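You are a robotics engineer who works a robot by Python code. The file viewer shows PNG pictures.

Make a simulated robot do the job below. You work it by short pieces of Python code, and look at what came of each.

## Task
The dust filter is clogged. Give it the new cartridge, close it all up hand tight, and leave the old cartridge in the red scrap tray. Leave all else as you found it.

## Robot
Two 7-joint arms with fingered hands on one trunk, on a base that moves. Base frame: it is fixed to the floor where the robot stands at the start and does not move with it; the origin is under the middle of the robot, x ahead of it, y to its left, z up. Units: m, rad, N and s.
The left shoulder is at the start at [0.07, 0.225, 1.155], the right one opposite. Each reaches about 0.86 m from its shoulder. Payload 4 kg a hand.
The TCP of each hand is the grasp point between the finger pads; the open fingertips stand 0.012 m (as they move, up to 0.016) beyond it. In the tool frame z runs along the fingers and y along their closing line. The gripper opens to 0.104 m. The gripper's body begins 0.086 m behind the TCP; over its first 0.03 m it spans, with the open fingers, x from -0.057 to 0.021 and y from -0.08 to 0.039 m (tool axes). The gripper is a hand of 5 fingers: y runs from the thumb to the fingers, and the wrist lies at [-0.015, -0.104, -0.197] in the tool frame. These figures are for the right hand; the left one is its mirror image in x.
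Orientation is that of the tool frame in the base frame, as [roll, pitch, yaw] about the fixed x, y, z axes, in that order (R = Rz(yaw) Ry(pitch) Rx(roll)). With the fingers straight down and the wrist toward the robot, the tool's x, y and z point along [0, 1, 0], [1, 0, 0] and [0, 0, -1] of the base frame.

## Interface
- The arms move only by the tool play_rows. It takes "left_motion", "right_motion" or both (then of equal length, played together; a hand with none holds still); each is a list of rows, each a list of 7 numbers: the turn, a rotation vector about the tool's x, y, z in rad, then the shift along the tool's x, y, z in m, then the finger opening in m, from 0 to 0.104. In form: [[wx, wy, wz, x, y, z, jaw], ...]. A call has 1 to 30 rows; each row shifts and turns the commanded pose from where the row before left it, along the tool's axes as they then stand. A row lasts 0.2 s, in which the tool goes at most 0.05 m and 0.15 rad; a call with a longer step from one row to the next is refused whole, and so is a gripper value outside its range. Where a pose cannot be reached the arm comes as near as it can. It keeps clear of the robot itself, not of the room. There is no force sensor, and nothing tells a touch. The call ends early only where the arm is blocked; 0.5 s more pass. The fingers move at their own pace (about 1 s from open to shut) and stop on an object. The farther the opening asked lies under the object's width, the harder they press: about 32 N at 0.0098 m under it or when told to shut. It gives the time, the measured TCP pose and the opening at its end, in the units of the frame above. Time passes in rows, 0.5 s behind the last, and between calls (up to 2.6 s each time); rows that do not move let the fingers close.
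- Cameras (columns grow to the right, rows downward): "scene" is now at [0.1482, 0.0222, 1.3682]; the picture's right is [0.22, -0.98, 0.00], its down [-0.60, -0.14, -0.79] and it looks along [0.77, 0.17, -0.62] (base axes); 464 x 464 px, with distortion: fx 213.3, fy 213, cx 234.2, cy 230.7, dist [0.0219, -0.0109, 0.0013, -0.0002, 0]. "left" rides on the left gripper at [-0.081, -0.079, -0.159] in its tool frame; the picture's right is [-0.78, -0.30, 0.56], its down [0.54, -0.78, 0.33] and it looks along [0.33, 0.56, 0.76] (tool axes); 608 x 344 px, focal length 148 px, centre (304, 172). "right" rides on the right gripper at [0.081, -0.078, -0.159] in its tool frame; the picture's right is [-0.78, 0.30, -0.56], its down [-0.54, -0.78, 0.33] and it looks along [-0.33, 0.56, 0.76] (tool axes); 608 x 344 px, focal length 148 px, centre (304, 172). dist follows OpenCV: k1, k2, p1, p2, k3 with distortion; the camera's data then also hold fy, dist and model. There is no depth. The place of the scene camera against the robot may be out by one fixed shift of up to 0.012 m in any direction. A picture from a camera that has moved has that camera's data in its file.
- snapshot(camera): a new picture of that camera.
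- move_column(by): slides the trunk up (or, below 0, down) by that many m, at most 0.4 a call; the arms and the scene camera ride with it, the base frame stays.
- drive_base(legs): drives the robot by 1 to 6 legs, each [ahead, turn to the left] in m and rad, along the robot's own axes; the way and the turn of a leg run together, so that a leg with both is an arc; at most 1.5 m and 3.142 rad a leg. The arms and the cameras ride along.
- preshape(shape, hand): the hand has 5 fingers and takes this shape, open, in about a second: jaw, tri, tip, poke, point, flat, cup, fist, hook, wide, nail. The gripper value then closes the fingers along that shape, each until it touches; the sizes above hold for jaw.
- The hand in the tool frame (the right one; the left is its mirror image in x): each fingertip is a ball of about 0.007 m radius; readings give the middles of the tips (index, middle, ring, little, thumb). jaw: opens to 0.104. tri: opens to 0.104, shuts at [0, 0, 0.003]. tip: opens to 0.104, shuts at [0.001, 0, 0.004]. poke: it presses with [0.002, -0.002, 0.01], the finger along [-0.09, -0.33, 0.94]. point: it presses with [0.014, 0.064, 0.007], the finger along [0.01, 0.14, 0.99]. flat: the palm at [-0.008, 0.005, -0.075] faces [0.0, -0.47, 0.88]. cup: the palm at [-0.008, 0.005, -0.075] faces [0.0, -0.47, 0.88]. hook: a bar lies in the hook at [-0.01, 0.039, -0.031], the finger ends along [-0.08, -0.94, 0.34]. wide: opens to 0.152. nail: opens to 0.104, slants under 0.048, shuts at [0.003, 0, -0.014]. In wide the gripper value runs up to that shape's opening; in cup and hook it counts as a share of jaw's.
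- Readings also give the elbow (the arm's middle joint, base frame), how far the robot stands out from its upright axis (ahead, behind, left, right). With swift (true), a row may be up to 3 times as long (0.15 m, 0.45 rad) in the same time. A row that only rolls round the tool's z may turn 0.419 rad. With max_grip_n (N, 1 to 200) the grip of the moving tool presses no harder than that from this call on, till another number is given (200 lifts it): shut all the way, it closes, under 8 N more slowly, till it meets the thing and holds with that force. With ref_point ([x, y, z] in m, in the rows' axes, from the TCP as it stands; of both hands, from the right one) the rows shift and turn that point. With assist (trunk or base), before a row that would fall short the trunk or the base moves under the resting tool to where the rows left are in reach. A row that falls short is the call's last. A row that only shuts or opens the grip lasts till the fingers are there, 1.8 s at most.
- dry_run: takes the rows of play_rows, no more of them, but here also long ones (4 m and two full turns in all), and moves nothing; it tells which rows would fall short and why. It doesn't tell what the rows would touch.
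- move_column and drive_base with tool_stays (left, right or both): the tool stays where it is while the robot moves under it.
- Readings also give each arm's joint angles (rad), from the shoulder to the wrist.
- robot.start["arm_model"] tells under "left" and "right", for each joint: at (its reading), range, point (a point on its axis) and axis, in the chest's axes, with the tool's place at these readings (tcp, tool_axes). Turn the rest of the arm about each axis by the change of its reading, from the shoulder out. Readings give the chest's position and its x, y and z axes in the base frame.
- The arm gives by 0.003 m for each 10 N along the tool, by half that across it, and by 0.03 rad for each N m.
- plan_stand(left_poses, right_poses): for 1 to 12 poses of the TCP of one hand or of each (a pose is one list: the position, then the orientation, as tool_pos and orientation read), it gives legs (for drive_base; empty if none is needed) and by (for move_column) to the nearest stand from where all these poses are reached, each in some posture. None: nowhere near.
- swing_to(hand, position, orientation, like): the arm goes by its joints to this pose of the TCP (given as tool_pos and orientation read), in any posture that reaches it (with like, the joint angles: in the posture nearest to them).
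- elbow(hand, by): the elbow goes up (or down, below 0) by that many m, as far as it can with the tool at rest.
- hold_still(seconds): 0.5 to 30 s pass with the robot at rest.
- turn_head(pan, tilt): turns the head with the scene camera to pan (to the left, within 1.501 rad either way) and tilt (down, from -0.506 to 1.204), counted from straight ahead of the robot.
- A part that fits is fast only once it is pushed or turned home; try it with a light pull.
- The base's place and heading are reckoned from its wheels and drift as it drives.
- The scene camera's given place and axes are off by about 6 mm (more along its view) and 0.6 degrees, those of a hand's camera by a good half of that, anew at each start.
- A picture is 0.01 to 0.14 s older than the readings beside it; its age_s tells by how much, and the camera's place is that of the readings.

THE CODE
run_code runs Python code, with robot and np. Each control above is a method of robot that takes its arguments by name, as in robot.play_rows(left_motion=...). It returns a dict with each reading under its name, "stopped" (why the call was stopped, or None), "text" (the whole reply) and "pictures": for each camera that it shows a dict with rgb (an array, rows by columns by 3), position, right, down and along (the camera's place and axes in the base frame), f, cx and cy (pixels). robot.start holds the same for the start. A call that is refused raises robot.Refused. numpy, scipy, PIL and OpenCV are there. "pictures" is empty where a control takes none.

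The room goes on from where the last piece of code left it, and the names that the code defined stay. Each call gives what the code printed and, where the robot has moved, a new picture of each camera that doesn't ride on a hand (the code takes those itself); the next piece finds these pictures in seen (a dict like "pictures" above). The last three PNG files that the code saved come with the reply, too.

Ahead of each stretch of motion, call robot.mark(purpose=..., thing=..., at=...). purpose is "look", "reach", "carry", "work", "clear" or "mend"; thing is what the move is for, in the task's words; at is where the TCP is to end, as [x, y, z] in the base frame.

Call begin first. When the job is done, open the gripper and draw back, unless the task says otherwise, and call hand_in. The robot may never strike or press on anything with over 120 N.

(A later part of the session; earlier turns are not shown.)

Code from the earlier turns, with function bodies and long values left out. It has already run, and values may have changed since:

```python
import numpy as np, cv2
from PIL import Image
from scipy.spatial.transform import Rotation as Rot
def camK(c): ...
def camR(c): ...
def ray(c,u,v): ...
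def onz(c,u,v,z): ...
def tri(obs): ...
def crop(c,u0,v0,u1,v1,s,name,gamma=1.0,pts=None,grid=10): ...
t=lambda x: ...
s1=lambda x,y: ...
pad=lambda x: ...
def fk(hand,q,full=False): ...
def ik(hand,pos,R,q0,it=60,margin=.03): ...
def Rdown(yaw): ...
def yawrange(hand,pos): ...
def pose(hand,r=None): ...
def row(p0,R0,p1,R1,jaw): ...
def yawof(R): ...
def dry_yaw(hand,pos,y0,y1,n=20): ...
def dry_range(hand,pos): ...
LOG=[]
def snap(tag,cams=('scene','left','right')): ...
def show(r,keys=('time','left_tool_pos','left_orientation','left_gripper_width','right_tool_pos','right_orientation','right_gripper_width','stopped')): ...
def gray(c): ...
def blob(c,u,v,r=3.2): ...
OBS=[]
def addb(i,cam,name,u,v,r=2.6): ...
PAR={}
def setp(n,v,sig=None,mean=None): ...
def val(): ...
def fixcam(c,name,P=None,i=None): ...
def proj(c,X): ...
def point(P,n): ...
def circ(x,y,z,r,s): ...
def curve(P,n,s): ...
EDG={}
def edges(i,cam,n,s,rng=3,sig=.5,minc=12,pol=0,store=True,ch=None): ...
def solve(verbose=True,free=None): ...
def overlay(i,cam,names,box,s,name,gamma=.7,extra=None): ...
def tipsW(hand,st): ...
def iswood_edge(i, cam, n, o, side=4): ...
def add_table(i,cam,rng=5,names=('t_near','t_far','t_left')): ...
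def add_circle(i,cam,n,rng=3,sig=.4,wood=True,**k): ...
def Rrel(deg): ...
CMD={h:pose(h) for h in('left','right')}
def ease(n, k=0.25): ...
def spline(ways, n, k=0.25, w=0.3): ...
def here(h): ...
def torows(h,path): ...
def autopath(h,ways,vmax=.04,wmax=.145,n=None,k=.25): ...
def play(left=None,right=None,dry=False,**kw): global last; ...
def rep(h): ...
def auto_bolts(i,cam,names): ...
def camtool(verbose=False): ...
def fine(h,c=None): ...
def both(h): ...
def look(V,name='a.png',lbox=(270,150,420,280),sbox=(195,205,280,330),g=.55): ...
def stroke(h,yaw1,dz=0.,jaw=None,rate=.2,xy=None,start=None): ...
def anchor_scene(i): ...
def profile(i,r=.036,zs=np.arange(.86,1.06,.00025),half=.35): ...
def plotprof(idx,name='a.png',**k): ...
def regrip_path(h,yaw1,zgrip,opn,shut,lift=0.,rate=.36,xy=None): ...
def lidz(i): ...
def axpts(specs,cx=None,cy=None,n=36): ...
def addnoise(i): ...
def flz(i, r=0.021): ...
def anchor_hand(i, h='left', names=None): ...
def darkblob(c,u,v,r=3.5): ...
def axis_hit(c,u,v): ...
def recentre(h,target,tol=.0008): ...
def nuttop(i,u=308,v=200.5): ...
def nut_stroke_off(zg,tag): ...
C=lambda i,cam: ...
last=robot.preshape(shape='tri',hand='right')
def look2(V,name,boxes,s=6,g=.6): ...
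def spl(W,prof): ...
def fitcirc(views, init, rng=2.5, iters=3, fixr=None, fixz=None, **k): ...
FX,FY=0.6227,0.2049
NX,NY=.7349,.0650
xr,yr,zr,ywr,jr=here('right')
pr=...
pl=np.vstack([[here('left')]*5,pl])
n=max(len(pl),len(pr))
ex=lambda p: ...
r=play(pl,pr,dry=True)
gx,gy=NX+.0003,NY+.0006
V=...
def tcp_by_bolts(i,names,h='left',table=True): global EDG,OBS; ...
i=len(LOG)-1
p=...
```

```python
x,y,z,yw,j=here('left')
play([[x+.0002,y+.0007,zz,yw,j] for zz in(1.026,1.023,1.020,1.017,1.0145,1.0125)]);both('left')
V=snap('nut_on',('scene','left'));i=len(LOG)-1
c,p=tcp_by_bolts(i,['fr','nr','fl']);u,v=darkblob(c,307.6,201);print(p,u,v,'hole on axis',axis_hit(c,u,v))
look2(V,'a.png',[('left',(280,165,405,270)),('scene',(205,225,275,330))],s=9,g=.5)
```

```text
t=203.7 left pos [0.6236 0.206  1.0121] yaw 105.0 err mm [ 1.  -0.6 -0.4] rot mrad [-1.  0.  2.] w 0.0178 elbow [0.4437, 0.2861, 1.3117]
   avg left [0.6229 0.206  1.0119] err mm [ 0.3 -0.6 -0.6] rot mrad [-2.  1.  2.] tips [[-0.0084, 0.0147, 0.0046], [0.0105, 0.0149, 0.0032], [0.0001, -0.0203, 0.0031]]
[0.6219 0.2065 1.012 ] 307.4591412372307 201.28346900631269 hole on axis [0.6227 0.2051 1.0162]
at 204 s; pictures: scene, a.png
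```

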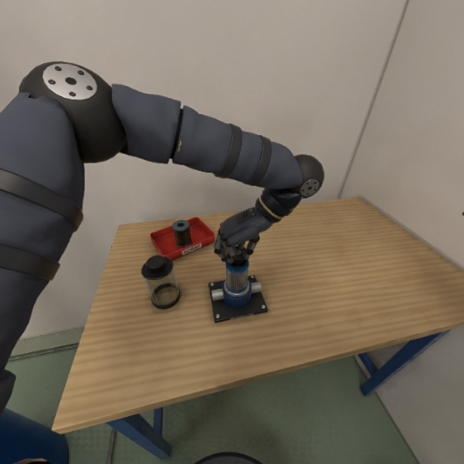

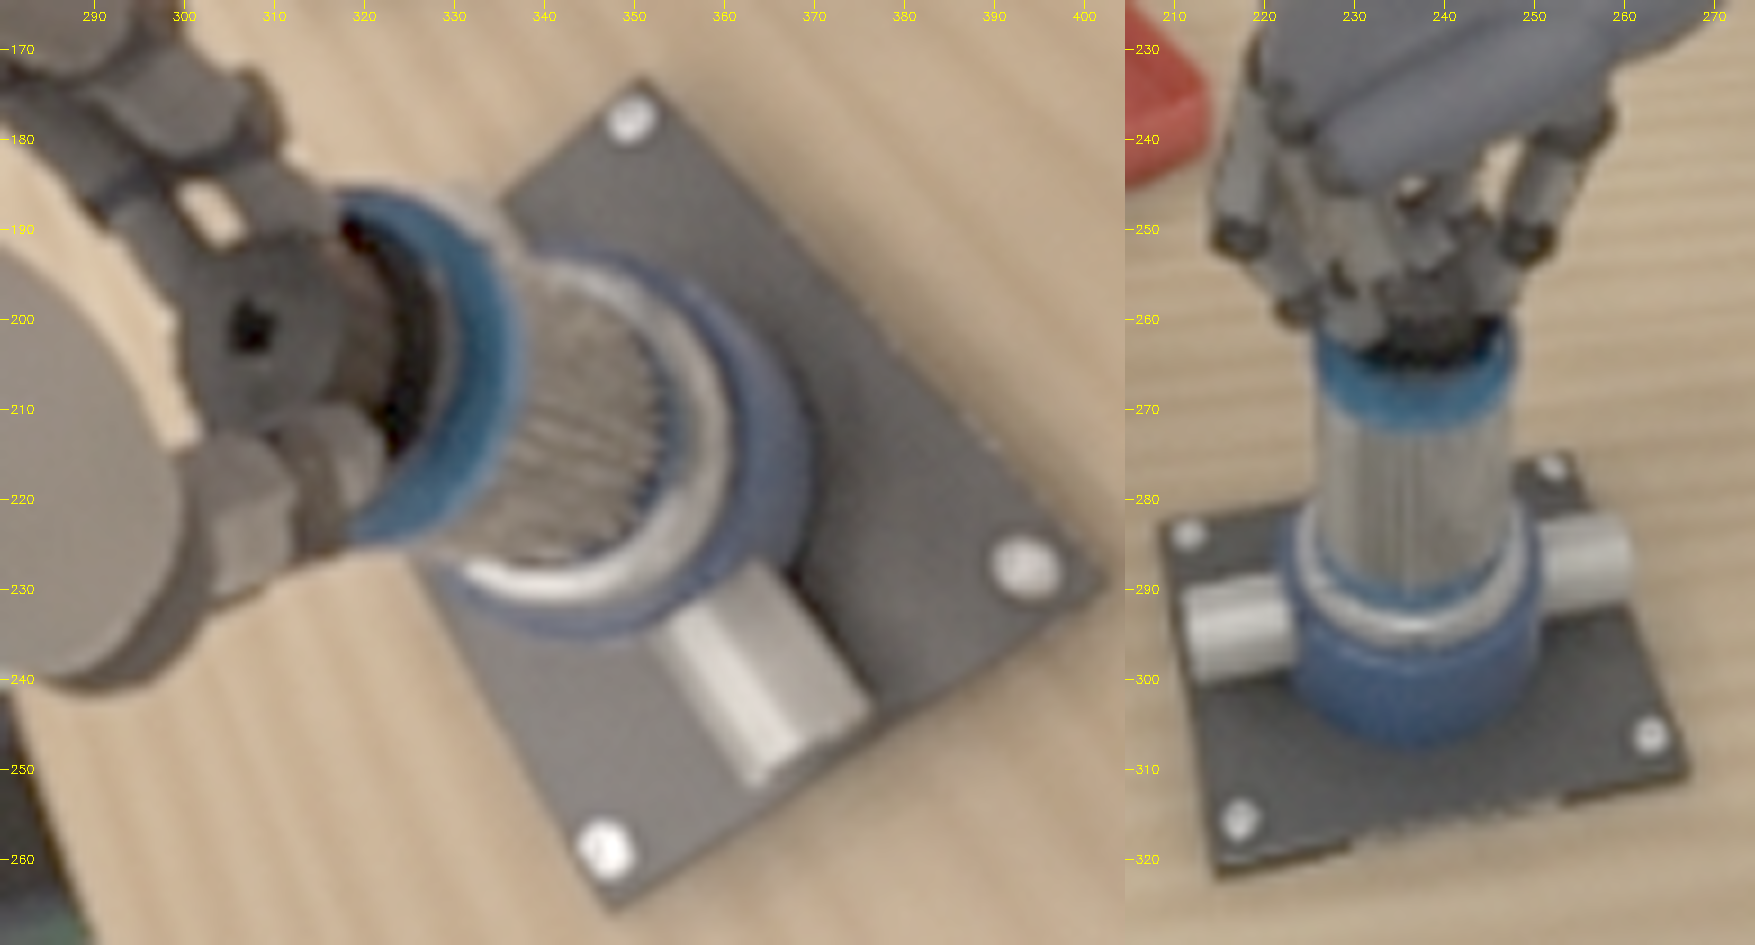

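```python
robot.mark(purpose='work',thing='cartridge nut (screw on hand tight)',at=[FX,FY,1.007])
x,y,z,yw,j=here('left')
p=stroke('left',-180,dz=-.002,rate=.22,xy=(FX-.0003,FY+.0008),start=[x,y,z-.0015,yw,j])
play(np.vstack([[x,y,z-.0015,yw,j],p]));both('left')
def nutstate(names):
    i=len(LOG)-1;c,p=tcp_by_bolts(i,names);u,v=darkblob(c,307.6,201);X=axis_hit(c,u,v);print('   nut top',X,'tcp',p,'px',round(u,1),round(v,1));return X
V=snap('non1',('scene','left'));nutstate(['nl','fl','fr'])
look2(V,'a.png',[('left',(280,165,405,270)),('scene',(205,225,275,330))],s=9,g=.5)
```

```text
t=209.9 left pos [0.6224 0.2051 1.0102] yaw -180.0 err mm [-0.  -0.6  1.2] rot mrad [-6.  0.  1.] w 0.0178 elbow [0.4404, 0.3626, 1.1958]
   avg left [0.6222 0.2043 1.0102] err mm [-0.2 -1.4  1.2] rot mrad [-5. -0.  1.] tips [[-0.0085, 0.0152, 0.0038], [0.0088, 0.0156, 0.0044], [-0.0013, -0.0199, 0.0029]]
   nut top [0.6232 0.2047 1.0143] tcp [0.6217 0.2039 1.0096] px 307.5 201.2
at 210 s; pictures: scene, a.png
```

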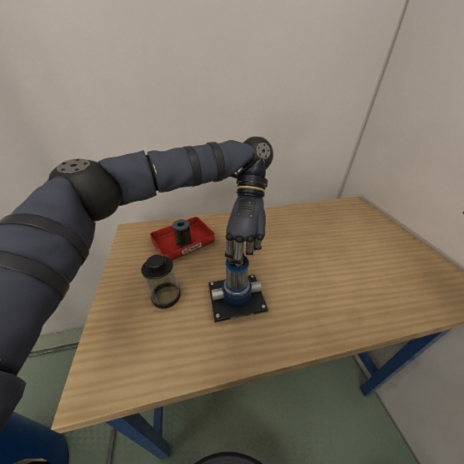

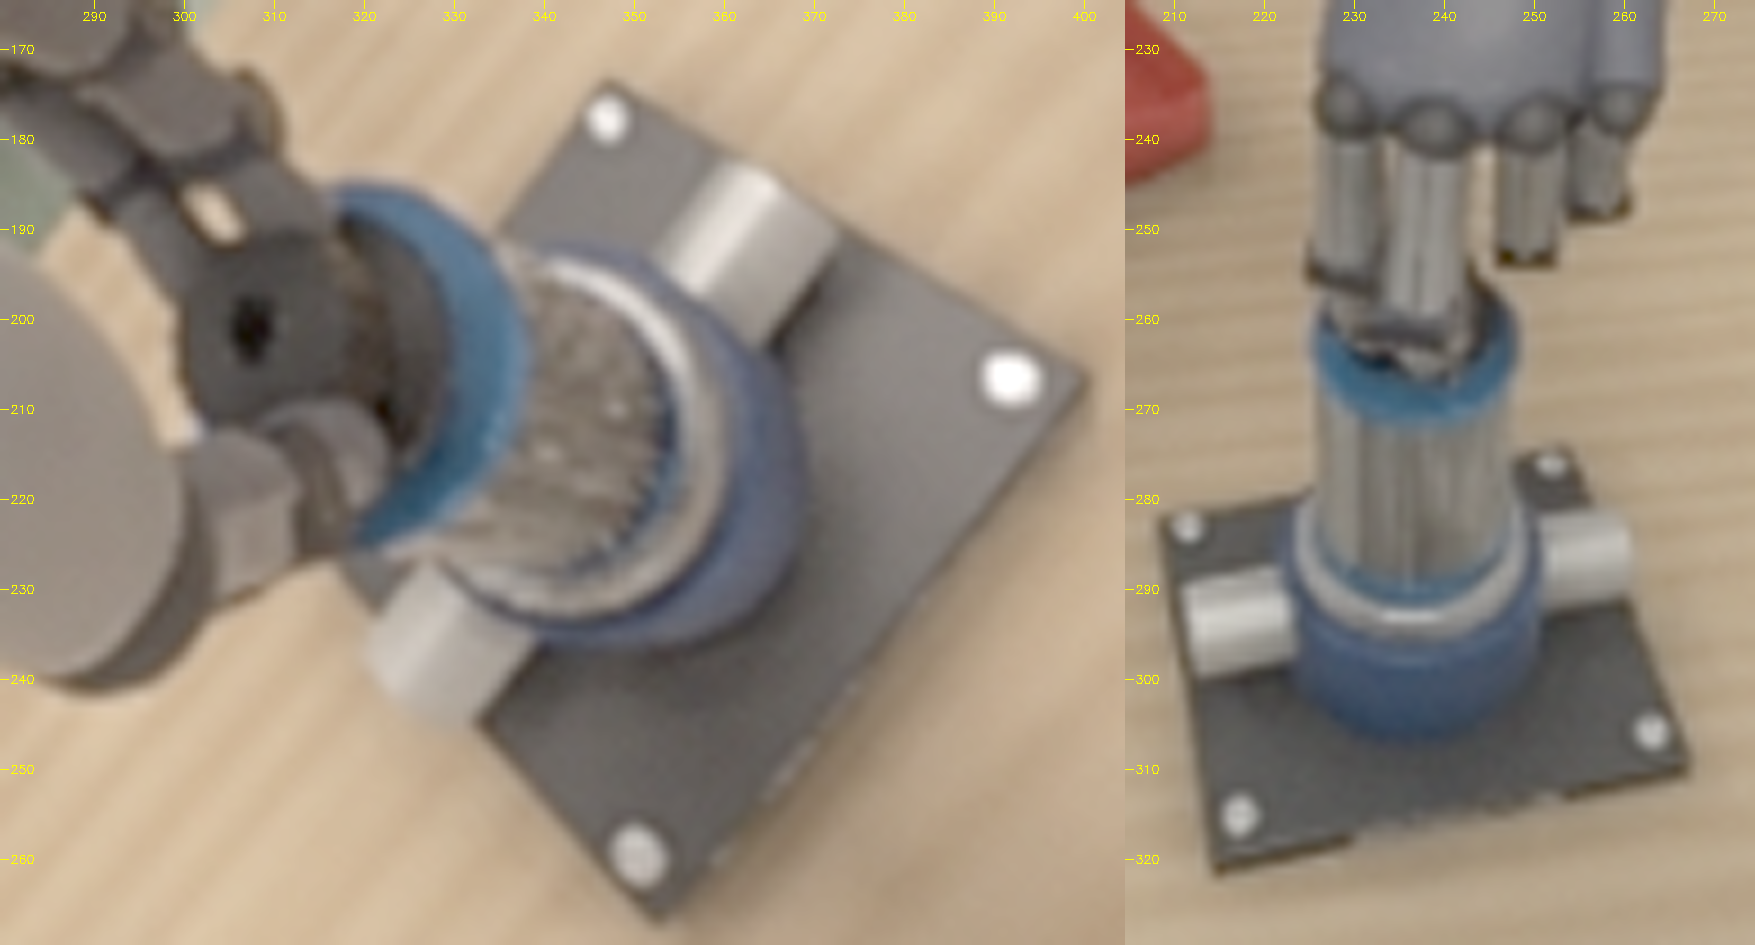

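```python
def regrip_on(zg,opn,shut,yaw=105,xy=None,lift=.002):
    x,y,z,yw,j=here('left')
    p=stroke('left',yaw,0,opn,rate=.36);p[0,2]=z+lift/2;p[1:-2,2]=z+lift;p[-2:,2]=[(z+lift+zg)/2,zg];p[-2:,:2]=xy
    play(np.vstack([[x,y,z,yw,opn],p,p[-1],[*p[-1][:4],shut]]));pp,_=both('left');return pp
ztop=1.0143
for k in(2,3):
    pp=regrip_on(ztop-.0035,.052,0.,xy=(FX-.0003,FY+.0012))
    if np.linalg.norm(pp[:2]-[FX,FY])>.0028:break
    play(stroke('left',-180,dz=-.0014,rate=.22,xy=(FX-.0004,FY+.0012)));both('left')
    V=snap(f'non{k}',('scene','left'));X=nutstate(['nl','fl','fr']);ztop-=.0012
    if last['left_gripper_width']<.012:break
look2(V,'a.png',[('left',(280,165,405,270)),('scene',(205,225,275,330))],s=9,g=.5)
```

```text
t=216.8 left pos [0.6234 0.2072 1.011 ] yaw 105.0 err mm [1.  1.1 0.2] rot mrad [ 4. -2.  1.] w 0.0224 elbow [0.4457, 0.2927, 1.3042]
   avg left [0.6225 0.207  1.0106] err mm [ 0.1  0.9 -0.2] rot mrad [ 4. -0.  1.] tips [[-0.0097, 0.017, 0.0043], [0.0088, 0.0154, 0.0039], [0.0, -0.0226, 0.003]]
t=222.9 left pos [0.6233 0.2058 1.0091] yaw -180.0 err mm [ 1.  -0.3 -0.3] rot mrad [-1. -1.  4.] w 0.0185 elbow [0.4395, 0.3644, 1.2035]
   avg left [0.6225 0.2056 1.009 ] err mm [ 0.2 -0.5 -0.4] rot mrad [-2. -1.  4.] tips [[-0.0105, 0.016, 0.0028], [0.0079, 0.0146, 0.004], [0.0008, -0.0195, 0.0031]]
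   nut top [0.6231 0.2048 1.0118] tcp [0.6222 0.205  1.0092] px 307.7 201.0
t=230.1 left pos [0.6236 0.2051 1.0078] yaw 105.0 err mm [ 1.2 -1.  -1.8] rot mrad [-0.  1.  9.] w 0.0224 elbow [0.4415, 0.2773, 1.3234]
   avg left [0.6231 0.2055 1.0084] err mm [ 0.7 -0.6 -1.2] rot mrad [-1.  0.  8.] tips [[-0.0089, 0.0167, 0.0038], [0.0086, 0.0158, 0.0028], [0.0001, -0.0203, 0.0029]]
t=236.1 left pos [0.6246 0.2049 1.0097] yaw -180.0 err mm [ 2.3 -1.2  1.5] rot mrad [-7. -1.  8.] w 0.0195 elbow [0.4399, 0.3648, 1.2022]
   avg left [0.6236 0.2051 1.0093] err mm [ 1.3 -1.   1.1] rot mrad [-7. -0.  9.] tips [[-0.0096, 0.016, 0.0039], [0.0086, 0.0158, 0.0028], [-0.001, -0.018, 0.0033]]
   nut top [0.6229 0.2049 1.0142] tcp [0.6229 0.2043 1.0074] px 306.5 199.6
at 236 s; pictures: scene, a.png
```

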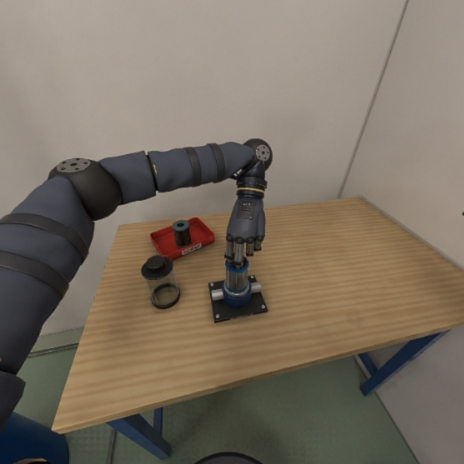

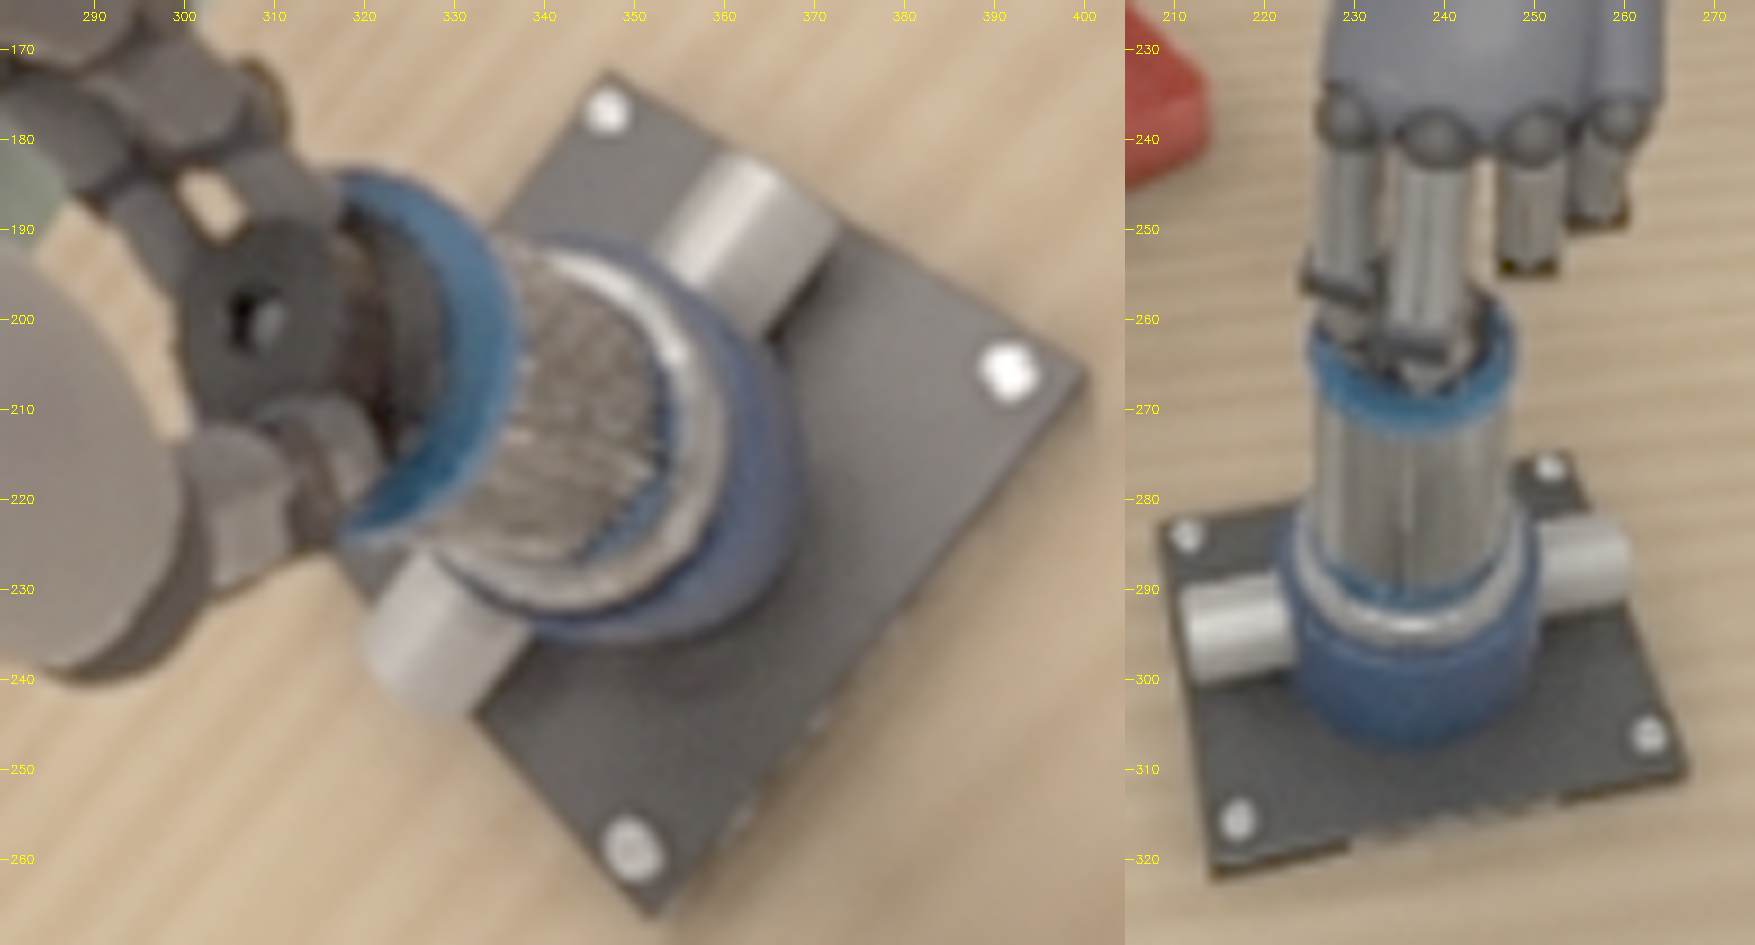

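```python
i3=len(LOG)-1
pp=regrip_on(1.0088,.052,0.,xy=(FX-.0004,FY+.0008))
V=snap('non4g',('scene','left'));ig=len(LOG)-1
if np.linalg.norm(pp[:2]-[FX,FY])<.0028:
    play(stroke('left',-180,dz=-.0013,rate=.22,xy=(FX-.0007,FY+.0012)));both('left')
V=snap('non4',('scene','left'));i4=len(LOG)-1
ims=[crop(LOG[i]['pics']['left'],292,180,342,228,9,None,gamma=.45) for i in(20,28,i3,i4)]
ims2=[crop(LOG[i]['pics']['scene'],220,246,254,279,450/34,None,gamma=.45) for i in(21,24,27,ig)]
Image.fromarray(np.vstack([np.hstack(ims),np.hstack(ims2)])).save('a.png')
print([(i,flz(i)) for i in(21,22,24,27,ig)])
```

```text
t=243.1 left pos [0.6234 0.2058 1.0081] yaw 105.0 err mm [ 1.1  0.1 -0.7] rot mrad [ 3. -1.  4.] w 0.0225 elbow [0.444, 0.2809, 1.3154]
   avg left [0.6229 0.2056 1.008 ] err mm [ 0.6 -0.1 -0.8] rot mrad [ 4. -1.  5.] tips [[-0.0092, 0.0175, 0.0041], [0.0082, 0.0164, 0.0043], [0.0002, -0.0205, 0.0029]]
t=249.1 left pos [0.6242 0.206  1.0074] yaw -180.0 err mm [ 2.2 -0.1 -0.1] rot mrad [-5.  3.  1.] w 0.0185 elbow [0.4393, 0.3614, 1.1997]
   avg left [0.6233 0.2061 1.0079] err mm [ 1.3 -0.   0.4] rot mrad [-5.  2.  2.] tips [[-0.0087, 0.0156, 0.0034], [0.0089, 0.0157, 0.003], [0.0009, -0.0194, 0.003]]
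[(21, np.float64(0.9918)), (22, np.float64(0.9924)), (24, np.float64(0.9932)), (27, np.float64(0.9936)), (54, np.float64(0.9938))]
at 249 s; pictures: scene, a.png
```

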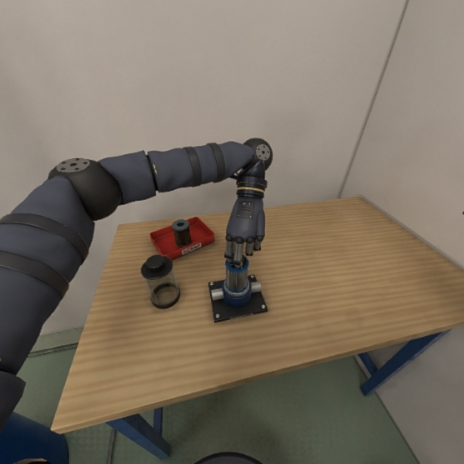

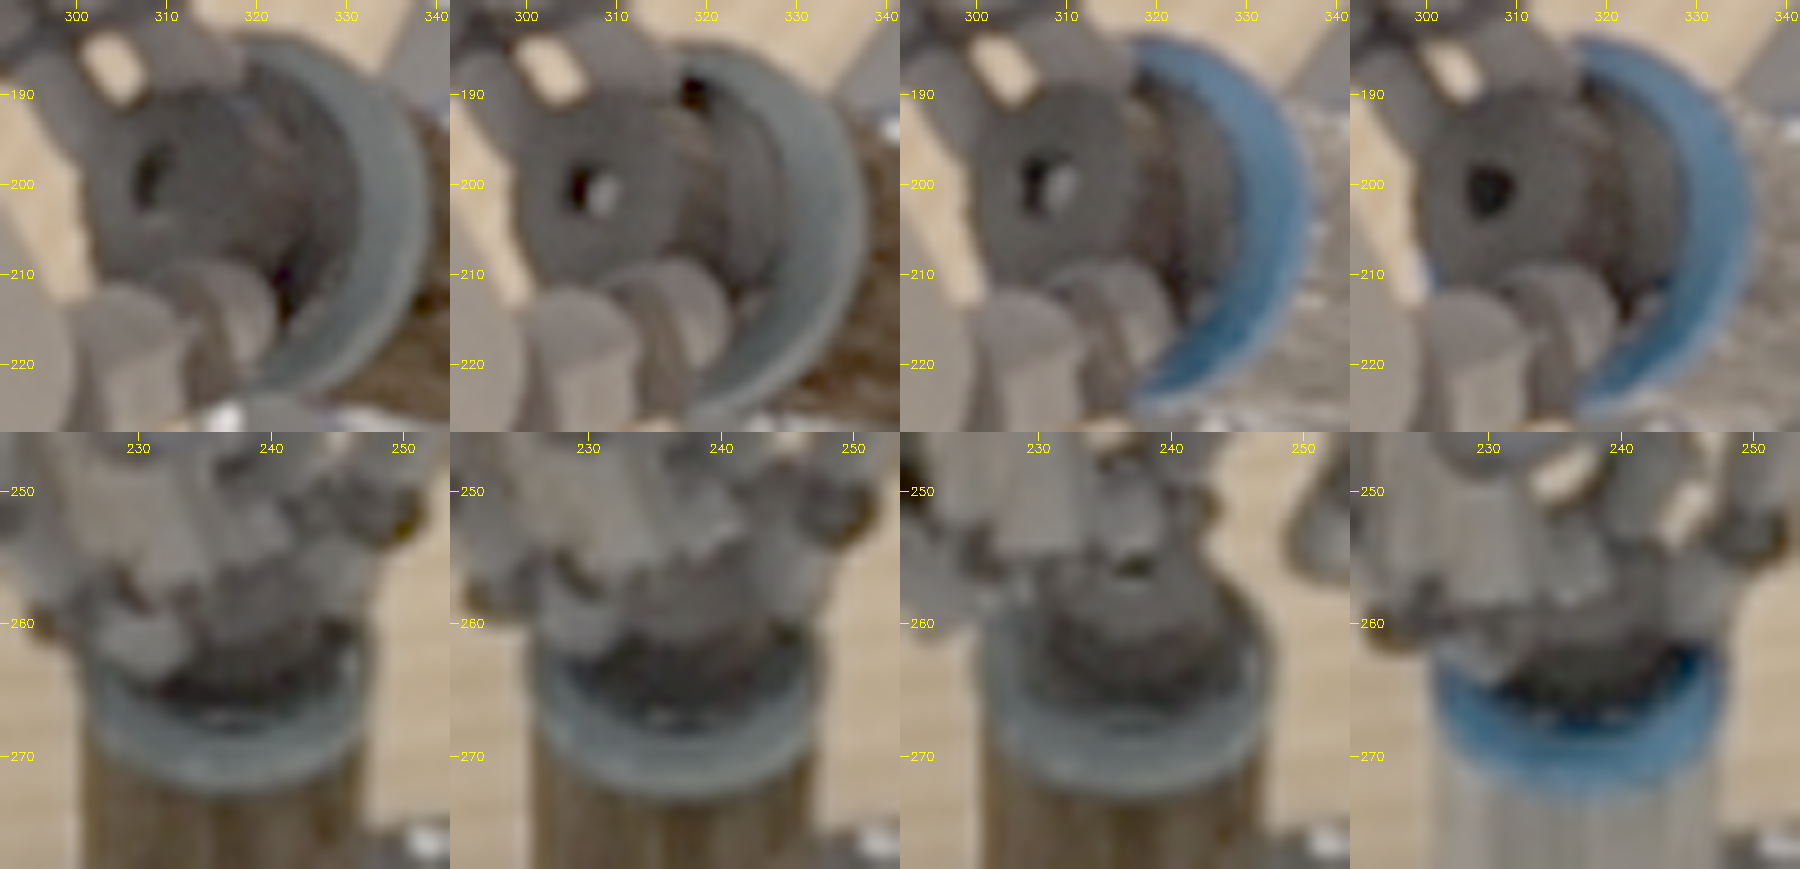

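```python
def twist(h='left'):
    p1,R1=pose(h);p2,R2=fine(h);R=Rot.from_matrix([R1,R2]).mean().as_matrix();return Rot.from_matrix(R@CMD[h][1].T).as_rotvec()[2]*1e3
pp=regrip_on(1.0078,.052,0.,xy=(FX-.0004,FY+.0008))
V=snap('non5g',('scene','left'));print('flange',flz(len(LOG)-1))
for yw in(-40,-180):
    play(stroke('left',yw,dz=-.0005,rate=.2,xy=(FX-.0008,FY+.0008)));both('left')
    V=snap('non5',('scene','left'));print('flange',flz(len(LOG)-1))
    if twist()>14 or last['left_gripper_width']<.012:break
look2(V,'a.png',[('left',(280,165,405,270)),('scene',(205,225,275,330))],s=9,g=.5)
```

```text
t=256.1 left pos [0.6243 0.2059 1.0075] yaw 105.0 err mm [ 2.   0.2 -0.3] rot mrad [ 2. -3.  7.] w 0.0222 elbow [0.4434, 0.2802, 1.3226]
   avg left [0.6238 0.2059 1.0072] err mm [ 1.5  0.2 -0.6] rot mrad [ 2. -4.  7.] tips [[-0.0087, 0.0156, 0.0034], [0.0091, 0.0171, 0.0025], [-0.0002, -0.0204, 0.0022]]
flange 0.9865
t=260.0 left pos [0.624  0.2058 1.0072] yaw -40.0 err mm [ 2.1  0.1 -0.1] rot mrad [-2. -3. 10.] w 0.0194 elbow [0.2974, 0.4379, 1.2876]
   avg left [0.6231 0.2055 1.0072] err mm [ 1.2 -0.2 -0.1] rot mrad [-0. -3.  9.] tips [[-0.0085, 0.0166, 0.0041], [0.0091, 0.0171, 0.0025], [0.0003, -0.018, 0.003]]
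flange 0.9902
t=263.9 left pos [0.6234 0.2055 1.008 ] yaw -180.0 err mm [ 1.5 -0.2  1.2] rot mrad [-4. -0.  5.] w 0.0191 elbow [0.4377, 0.3616, 1.1975]
   avg left [0.623  0.2053 1.0074] err mm [ 1.1 -0.4  0.6] rot mrad [-4. -0.  7.] tips [[-0.0087, 0.0155, 0.0035], [0.0084, 0.0163, 0.0034], [0.0, -0.0183, 0.0028]]
flange 1.0036
at 264 s; pictures: scene, a.png
```

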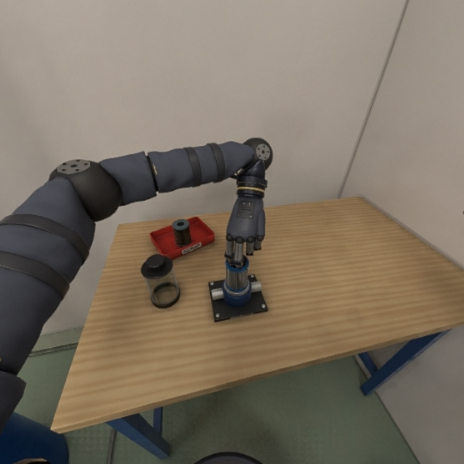

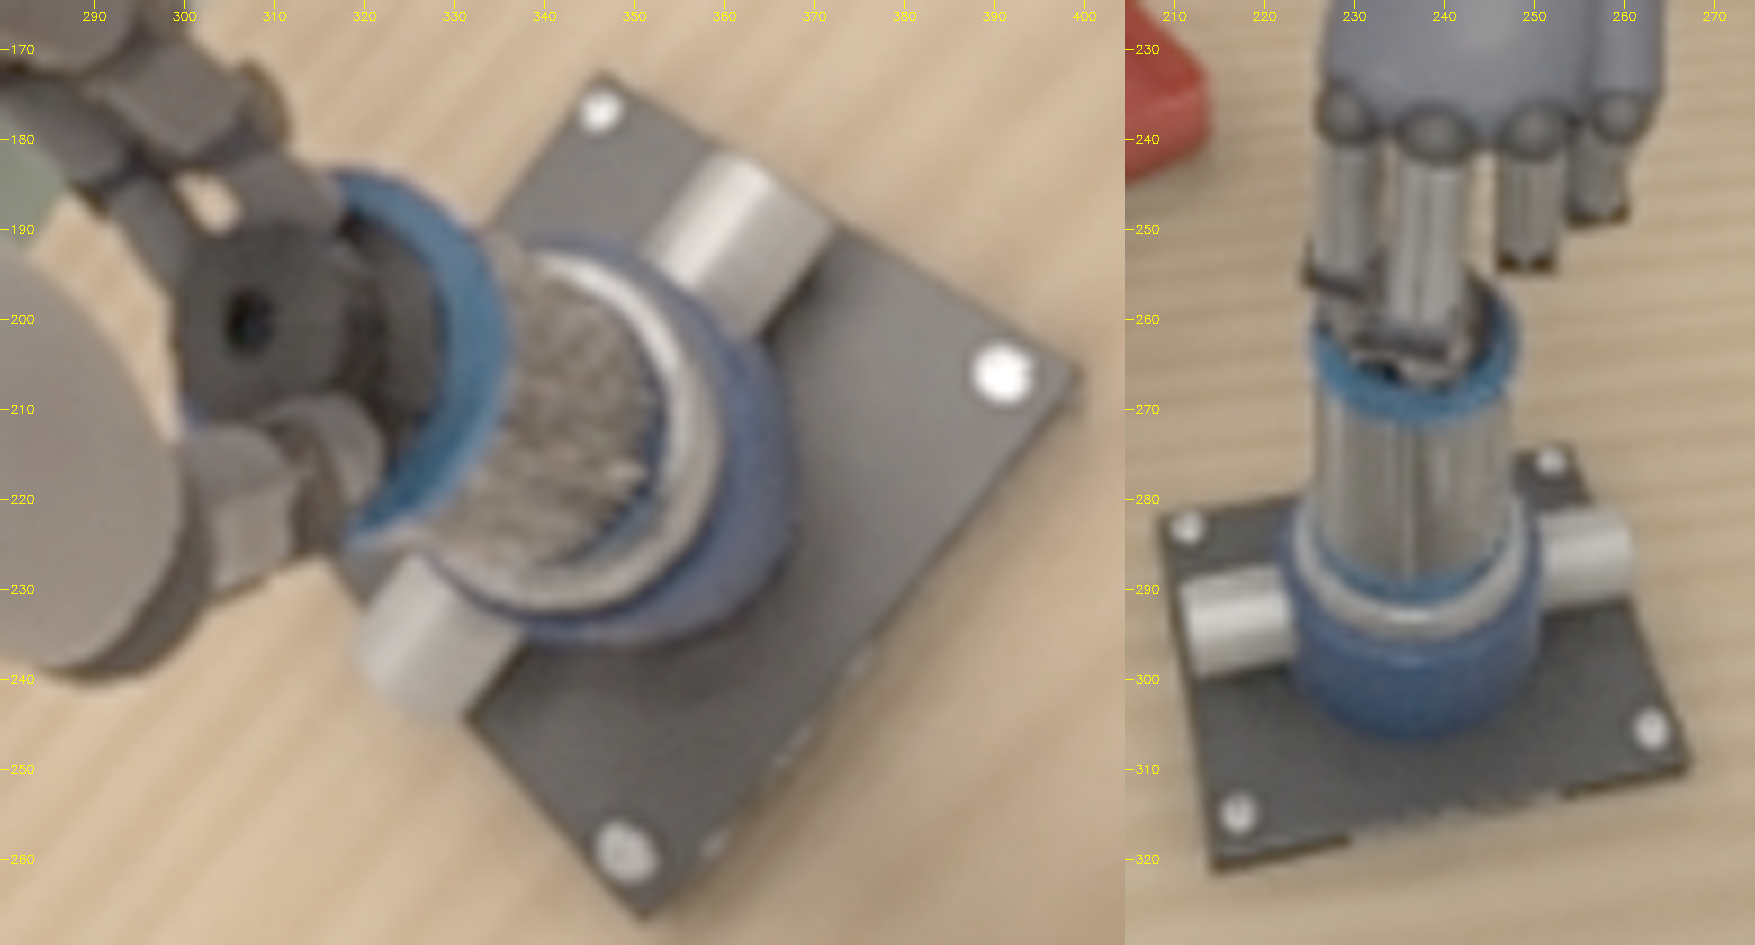

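```python
x,y,z,yw,j=here('left')
p=stroke('left',90,0,.052,rate=.36);p[0,2]=z+.001;p[1:-2,2]=z+.002;p[-2:,2]=[z+.001,1.0068];p[-2:,:2]=[FX-.0008,FY+.0005]
play(np.vstack([[x,y,z,yw,.052],p,p[-1]]));both('left')
V=snap('non6open',('scene','left'));io_=len(LOG)-1
play([[*here('left')[:4],0.]],max_grip_n=30);both('left');tw0=twist()
V=snap('non6g',('scene','left'))
for yw in(20,-40):
    play(stroke('left',yw,dz=-.0002,rate=.145));both('left')
    V=snap('non6',('scene','left'))
    if twist()>15 or last['left_gripper_width']<.011:break
look2(V,'a.png',[('left',(280,165,405,270)),('scene',(205,225,275,330))],s=9,g=.5)
ims=[crop(LOG[i]['pics']['left'],292,180,347,228,11,None,gamma=.45) for i in(21,io_,len(LOG)-1)]
ims2=[crop(LOG[i]['pics']['scene'],220,246,254,279,605/34,None,gamma=.45) for i in(18,io_,len(LOG)-1)]
Image.fromarray(np.vstack([np.hstack(ims),np.hstack(ims2)])).save('b.png')
```

```text
t=269.1 left pos [0.6242 0.2042 1.0065] yaw 90.0 err mm [ 2.3 -1.2 -0.3] rot mrad [-0.  2. 13.] w 0.0515 elbow [0.4395, 0.2998, 1.3149]
   avg left [0.6231 0.2043 1.0067] err mm [ 1.2 -1.1 -0.1] rot mrad [-1.  4. 13.] tips [[-0.0087, 0.0329, 0.0039], [0.0071, 0.0332, 0.0038], [0.0001, -0.0338, 0.0026]]
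t=270.8 left pos [0.6242 0.2042 1.0065] yaw 90.0 err mm [ 2.3 -1.2 -0.3] rot mrad [-0.  2. 12.] w 0.0209 elbow [0.4395, 0.2998, 1.3149]
   avg left [0.6232 0.2043 1.0067] err mm [ 1.3 -1.1 -0.1] rot mrad [-1.  3. 11.] tips [[-0.0088, 0.0169, 0.0045], [0.0082, 0.0161, 0.0031], [-0.0001, -0.0197, 0.003]]
t=273.3 left pos [0.6212 0.2087 1.0071] yaw 20.0 err mm [-0.7  3.3  0.5] rot mrad [10.  2. 17.] w 0.0163 elbow [0.3727, 0.372, 1.3241]
   avg left [0.6211 0.2088 1.0066] err mm [-0.8  3.4  0. ] rot mrad [10.  2. 16.] tips [[-0.0088, 0.0169, 0.0045], [0.0081, 0.014, 0.0045], [-0.0069, -0.0192, 0.0029]]
at 273 s; pictures: scene, a.png, b.png
```

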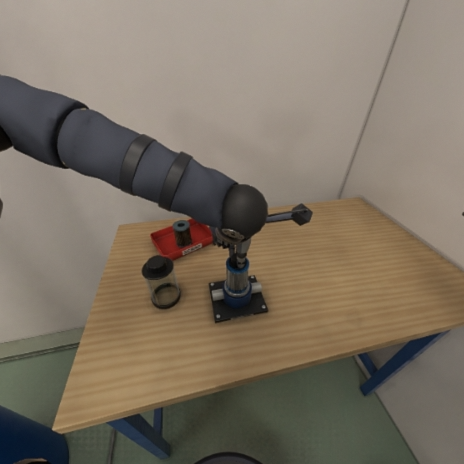

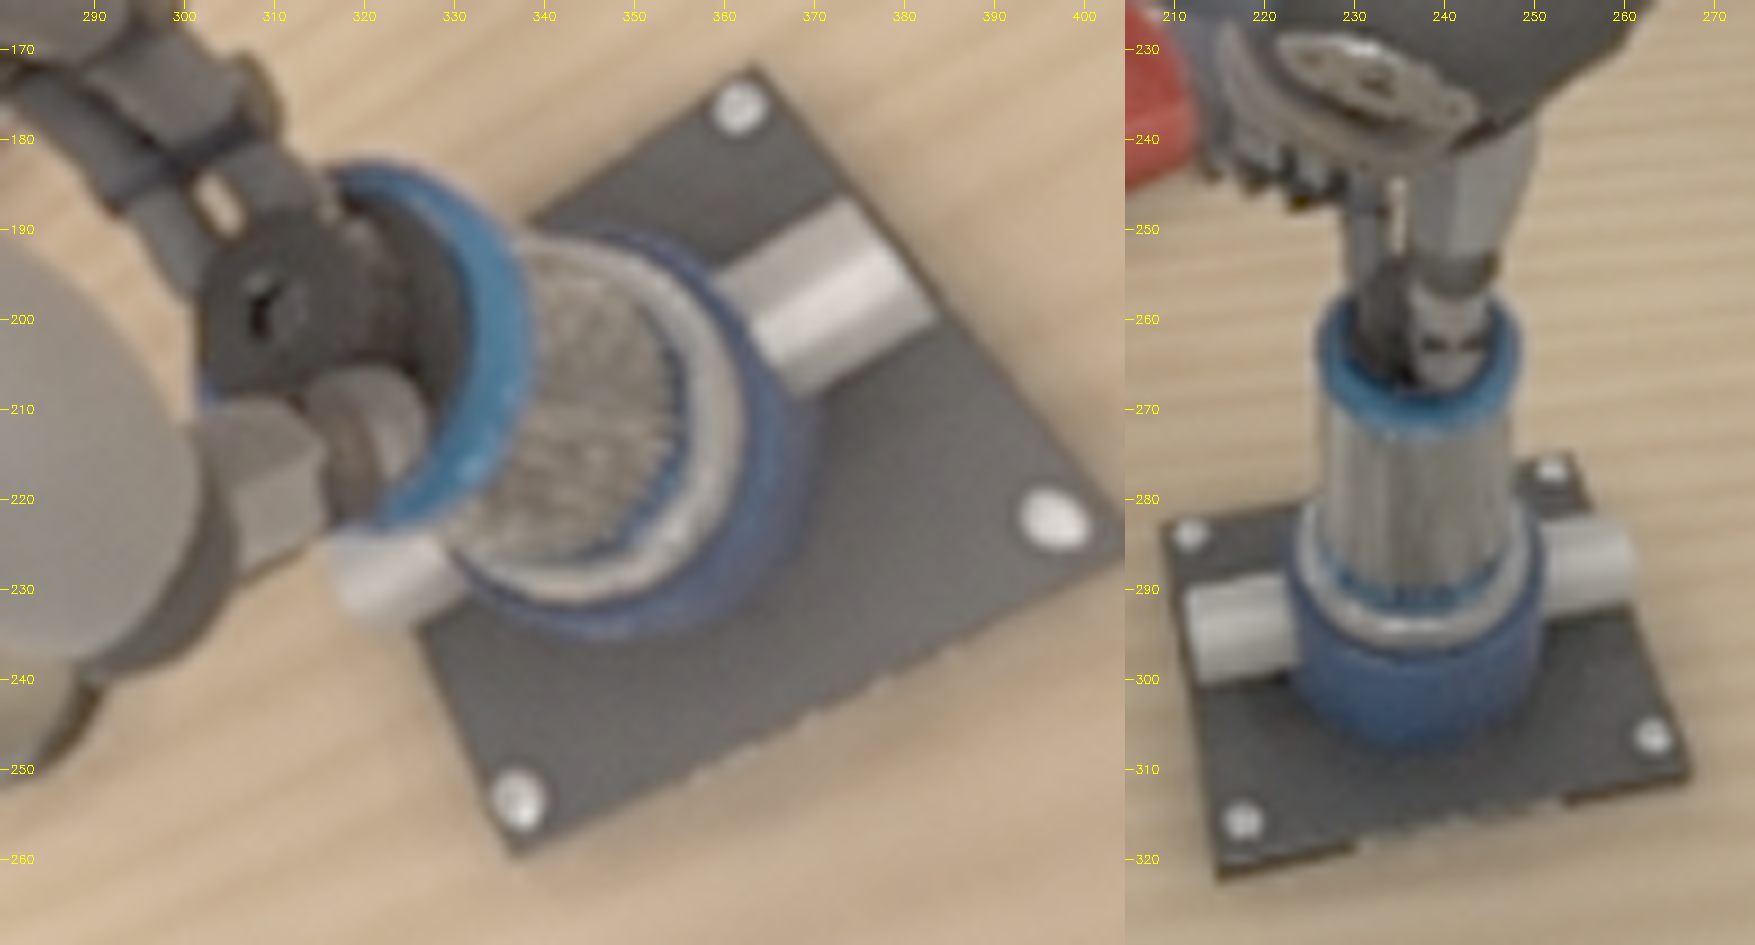

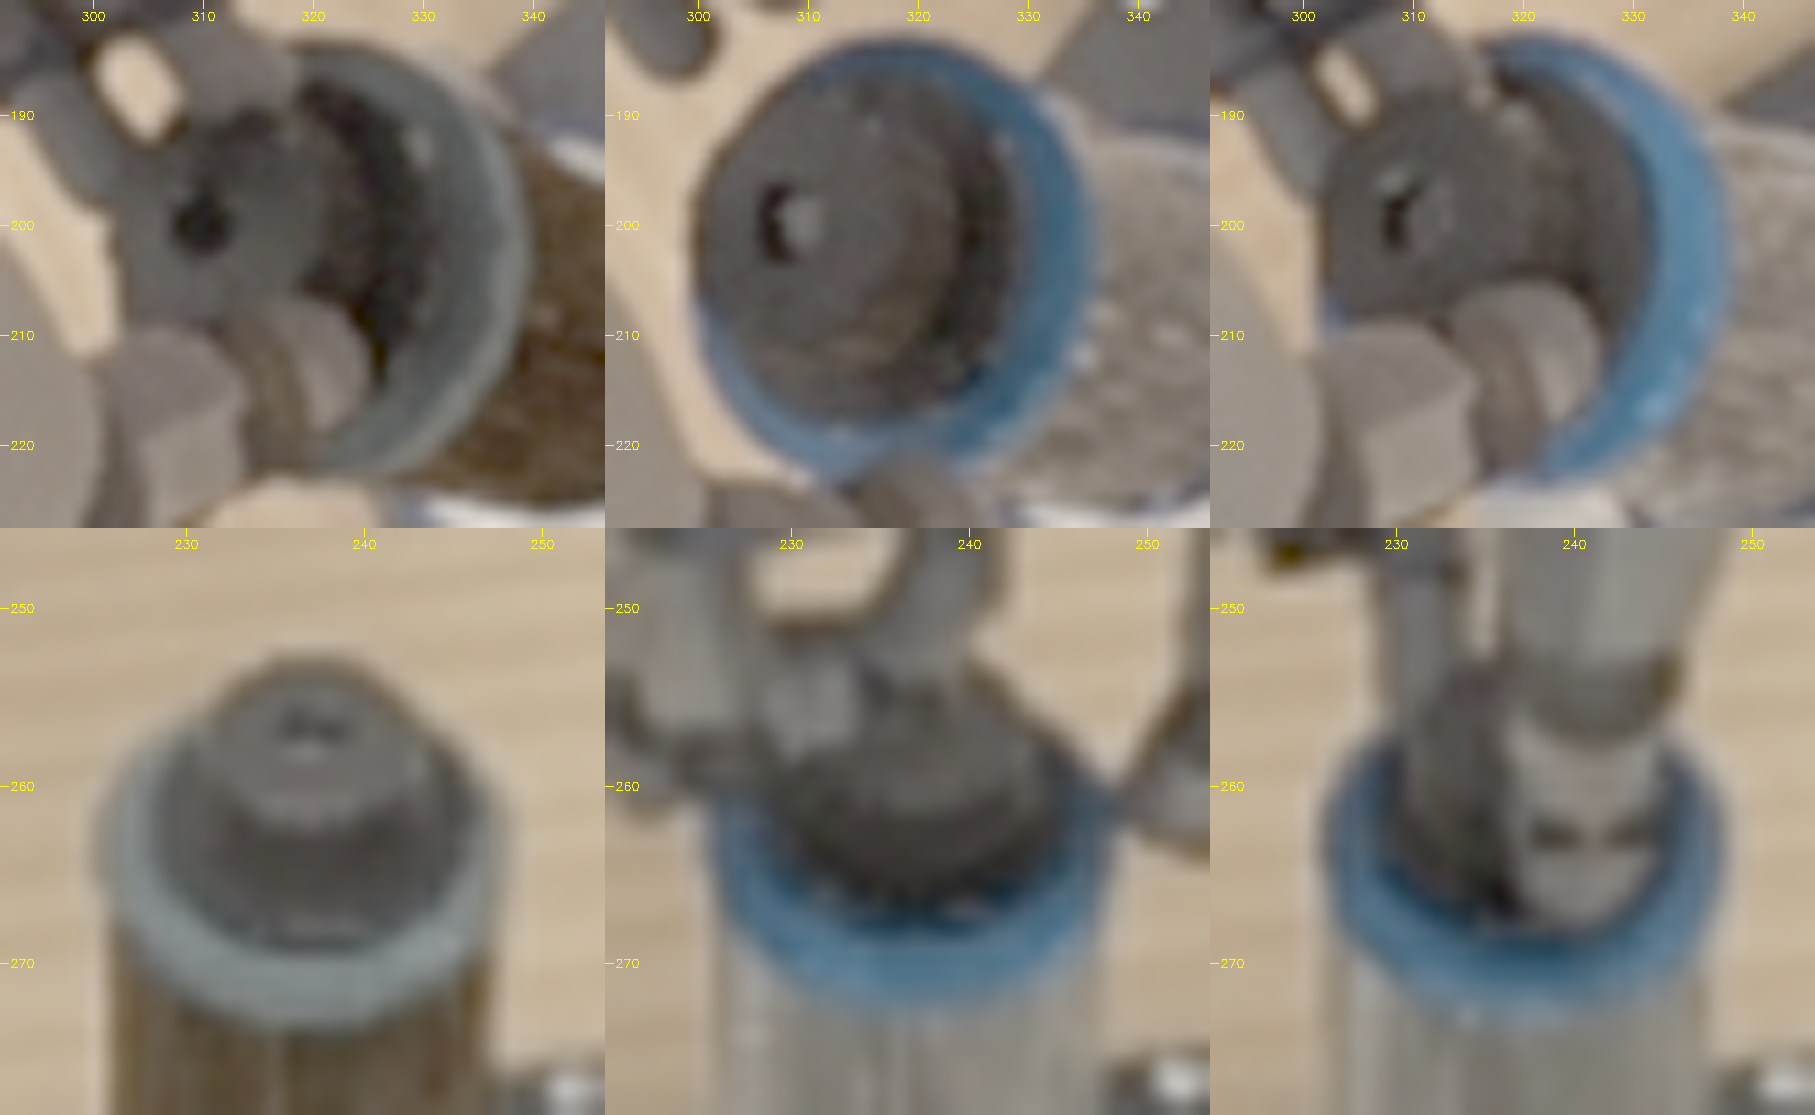

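```python
print(last['left_joint angles']);t_a=twist();ja=np.array(last['left_joint angles'])
play([[*here('left')[:4],.045]]);both('left');t_b=twist();print(last['left_joint angles'],np.array(last['left_joint angles'])-ja);print(t_a,t_b)
V=snap('non6rel',('scene','left'));i=len(LOG)-1
a=[crop(LOG[k]['pics']['left'],292,178,342,226,12,None,gamma=.45) for k in(20,i)];b=crop(V['scene'],220,246,254,279,576/33,None,gamma=.45)
Image.fromarray(np.hstack(a+[b[:576]])).save('a.png')
```

```text
[2.183, 0.412, -2.063, 2.087, 1.344, -1.37, 2.012]
t=274.8 left pos [0.6232 0.2053 1.006 ] yaw 20.0 err mm [ 1.3 -0.1 -0.6] rot mrad [ 5.  0. 12.] w 0.0449 elbow [0.3706, 0.3723, 1.3276]
   avg left [0.623  0.2054 1.0061] err mm [ 1.1 -0.  -0.5] rot mrad [ 6. -0. 11.] tips [[-0.0089, 0.0288, 0.0044], [0.0086, 0.0301, 0.0037], [0.0004, -0.0315, 0.0028]]
[2.182, 0.41, -2.059, 2.087, 1.344, -1.365, 2.014] [-0.001 -0.002  0.004  0.     0.     0.005  0.002]
16.27087035837916 10.535931897442687
at 275 s; pictures: scene, a.png
```

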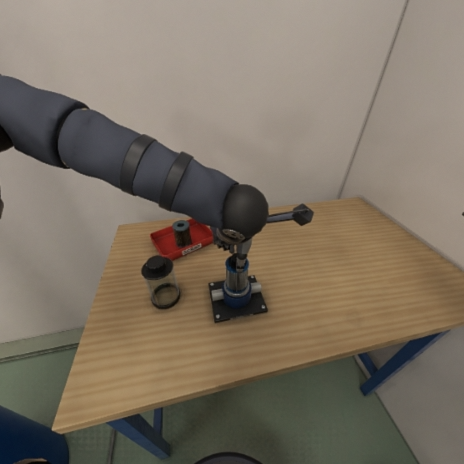

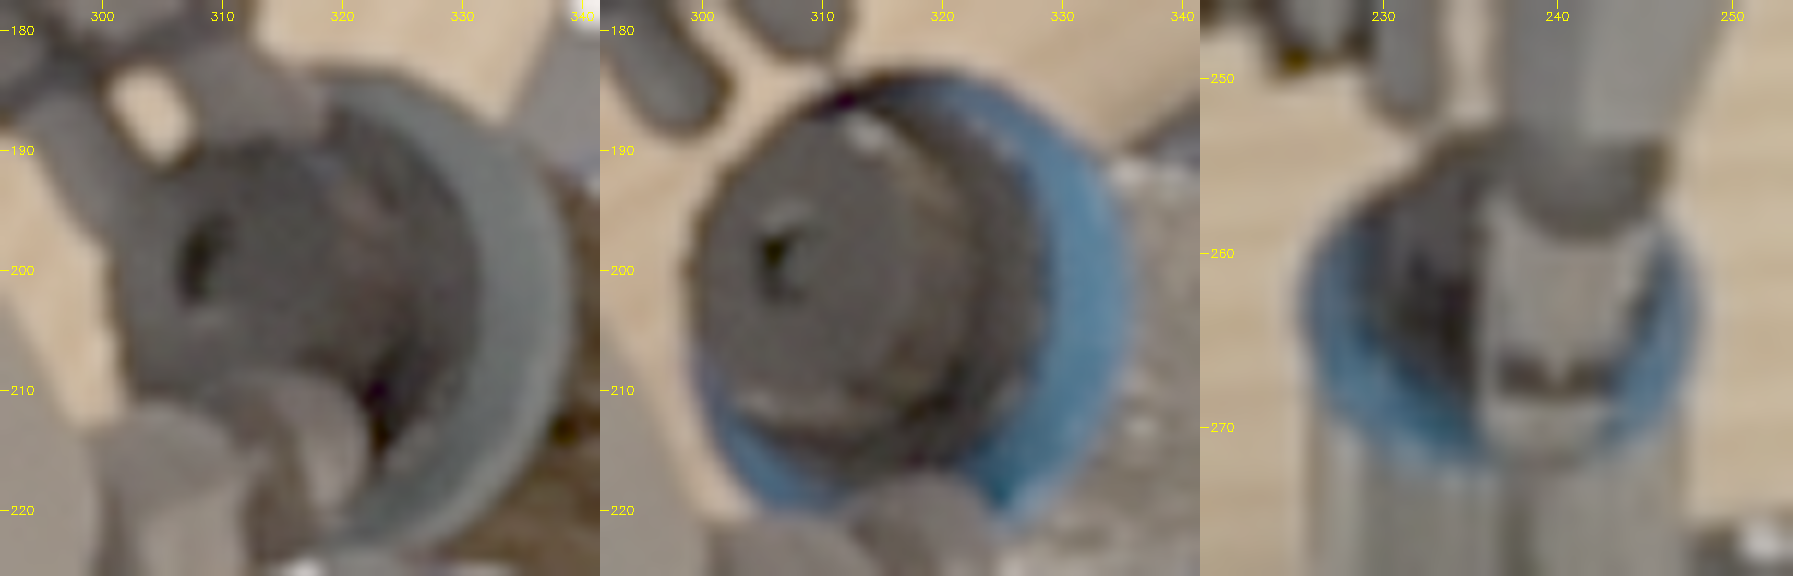

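```python
x,y,z,yw,j=here('left')
play([[x-.0002,y-.0002,z,yw,j],[x-.0002,y-.0002,z,yw,0.]],max_grip_n=22);both('left')
V=snap('non7g',('scene','left'));ig=len(LOG)-1
play(stroke('left',-40,dz=0,rate=.13));both('left')
V=snap('non7',('scene','left'));i=len(LOG)-1
Image.fromarray(np.hstack([crop(LOG[k]['pics']['left'],285,172,350,237,13,None,gamma=.4) for k in(ig,i)])).save('a.png')
```

```text
t=276.7 left pos [0.6237 0.2053 1.0058] yaw 20.0 err mm [ 2.   0.1 -0.8] rot mrad [ 5. -1.  8.] w 0.0204 elbow [0.3706, 0.3723, 1.3276]
   avg left [0.6235 0.2054 1.0059] err mm [ 1.8  0.2 -0.7] rot mrad [ 6. -1.  8.] tips [[-0.0083, 0.0155, 0.0035], [0.0082, 0.0167, 0.0039], [0.0, -0.0181, 0.0028]]
t=278.9 left pos [0.624  0.2098 1.0061] yaw -40.0 err mm [ 2.3  4.6 -0.5] rot mrad [  3. -11.  22.] w 0.0179 elbow [0.2911, 0.4379, 1.2862]
   avg left [0.6236 0.209  1.0061] err mm [ 1.9  3.8 -0.5] rot mrad [  5. -11.  21.] tips [[-0.0081, 0.018, 0.006], [0.0094, 0.0134, 0.0031], [-0.0062, -0.0182, 0.0035]]
at 279 s; pictures: scene, a.png
```

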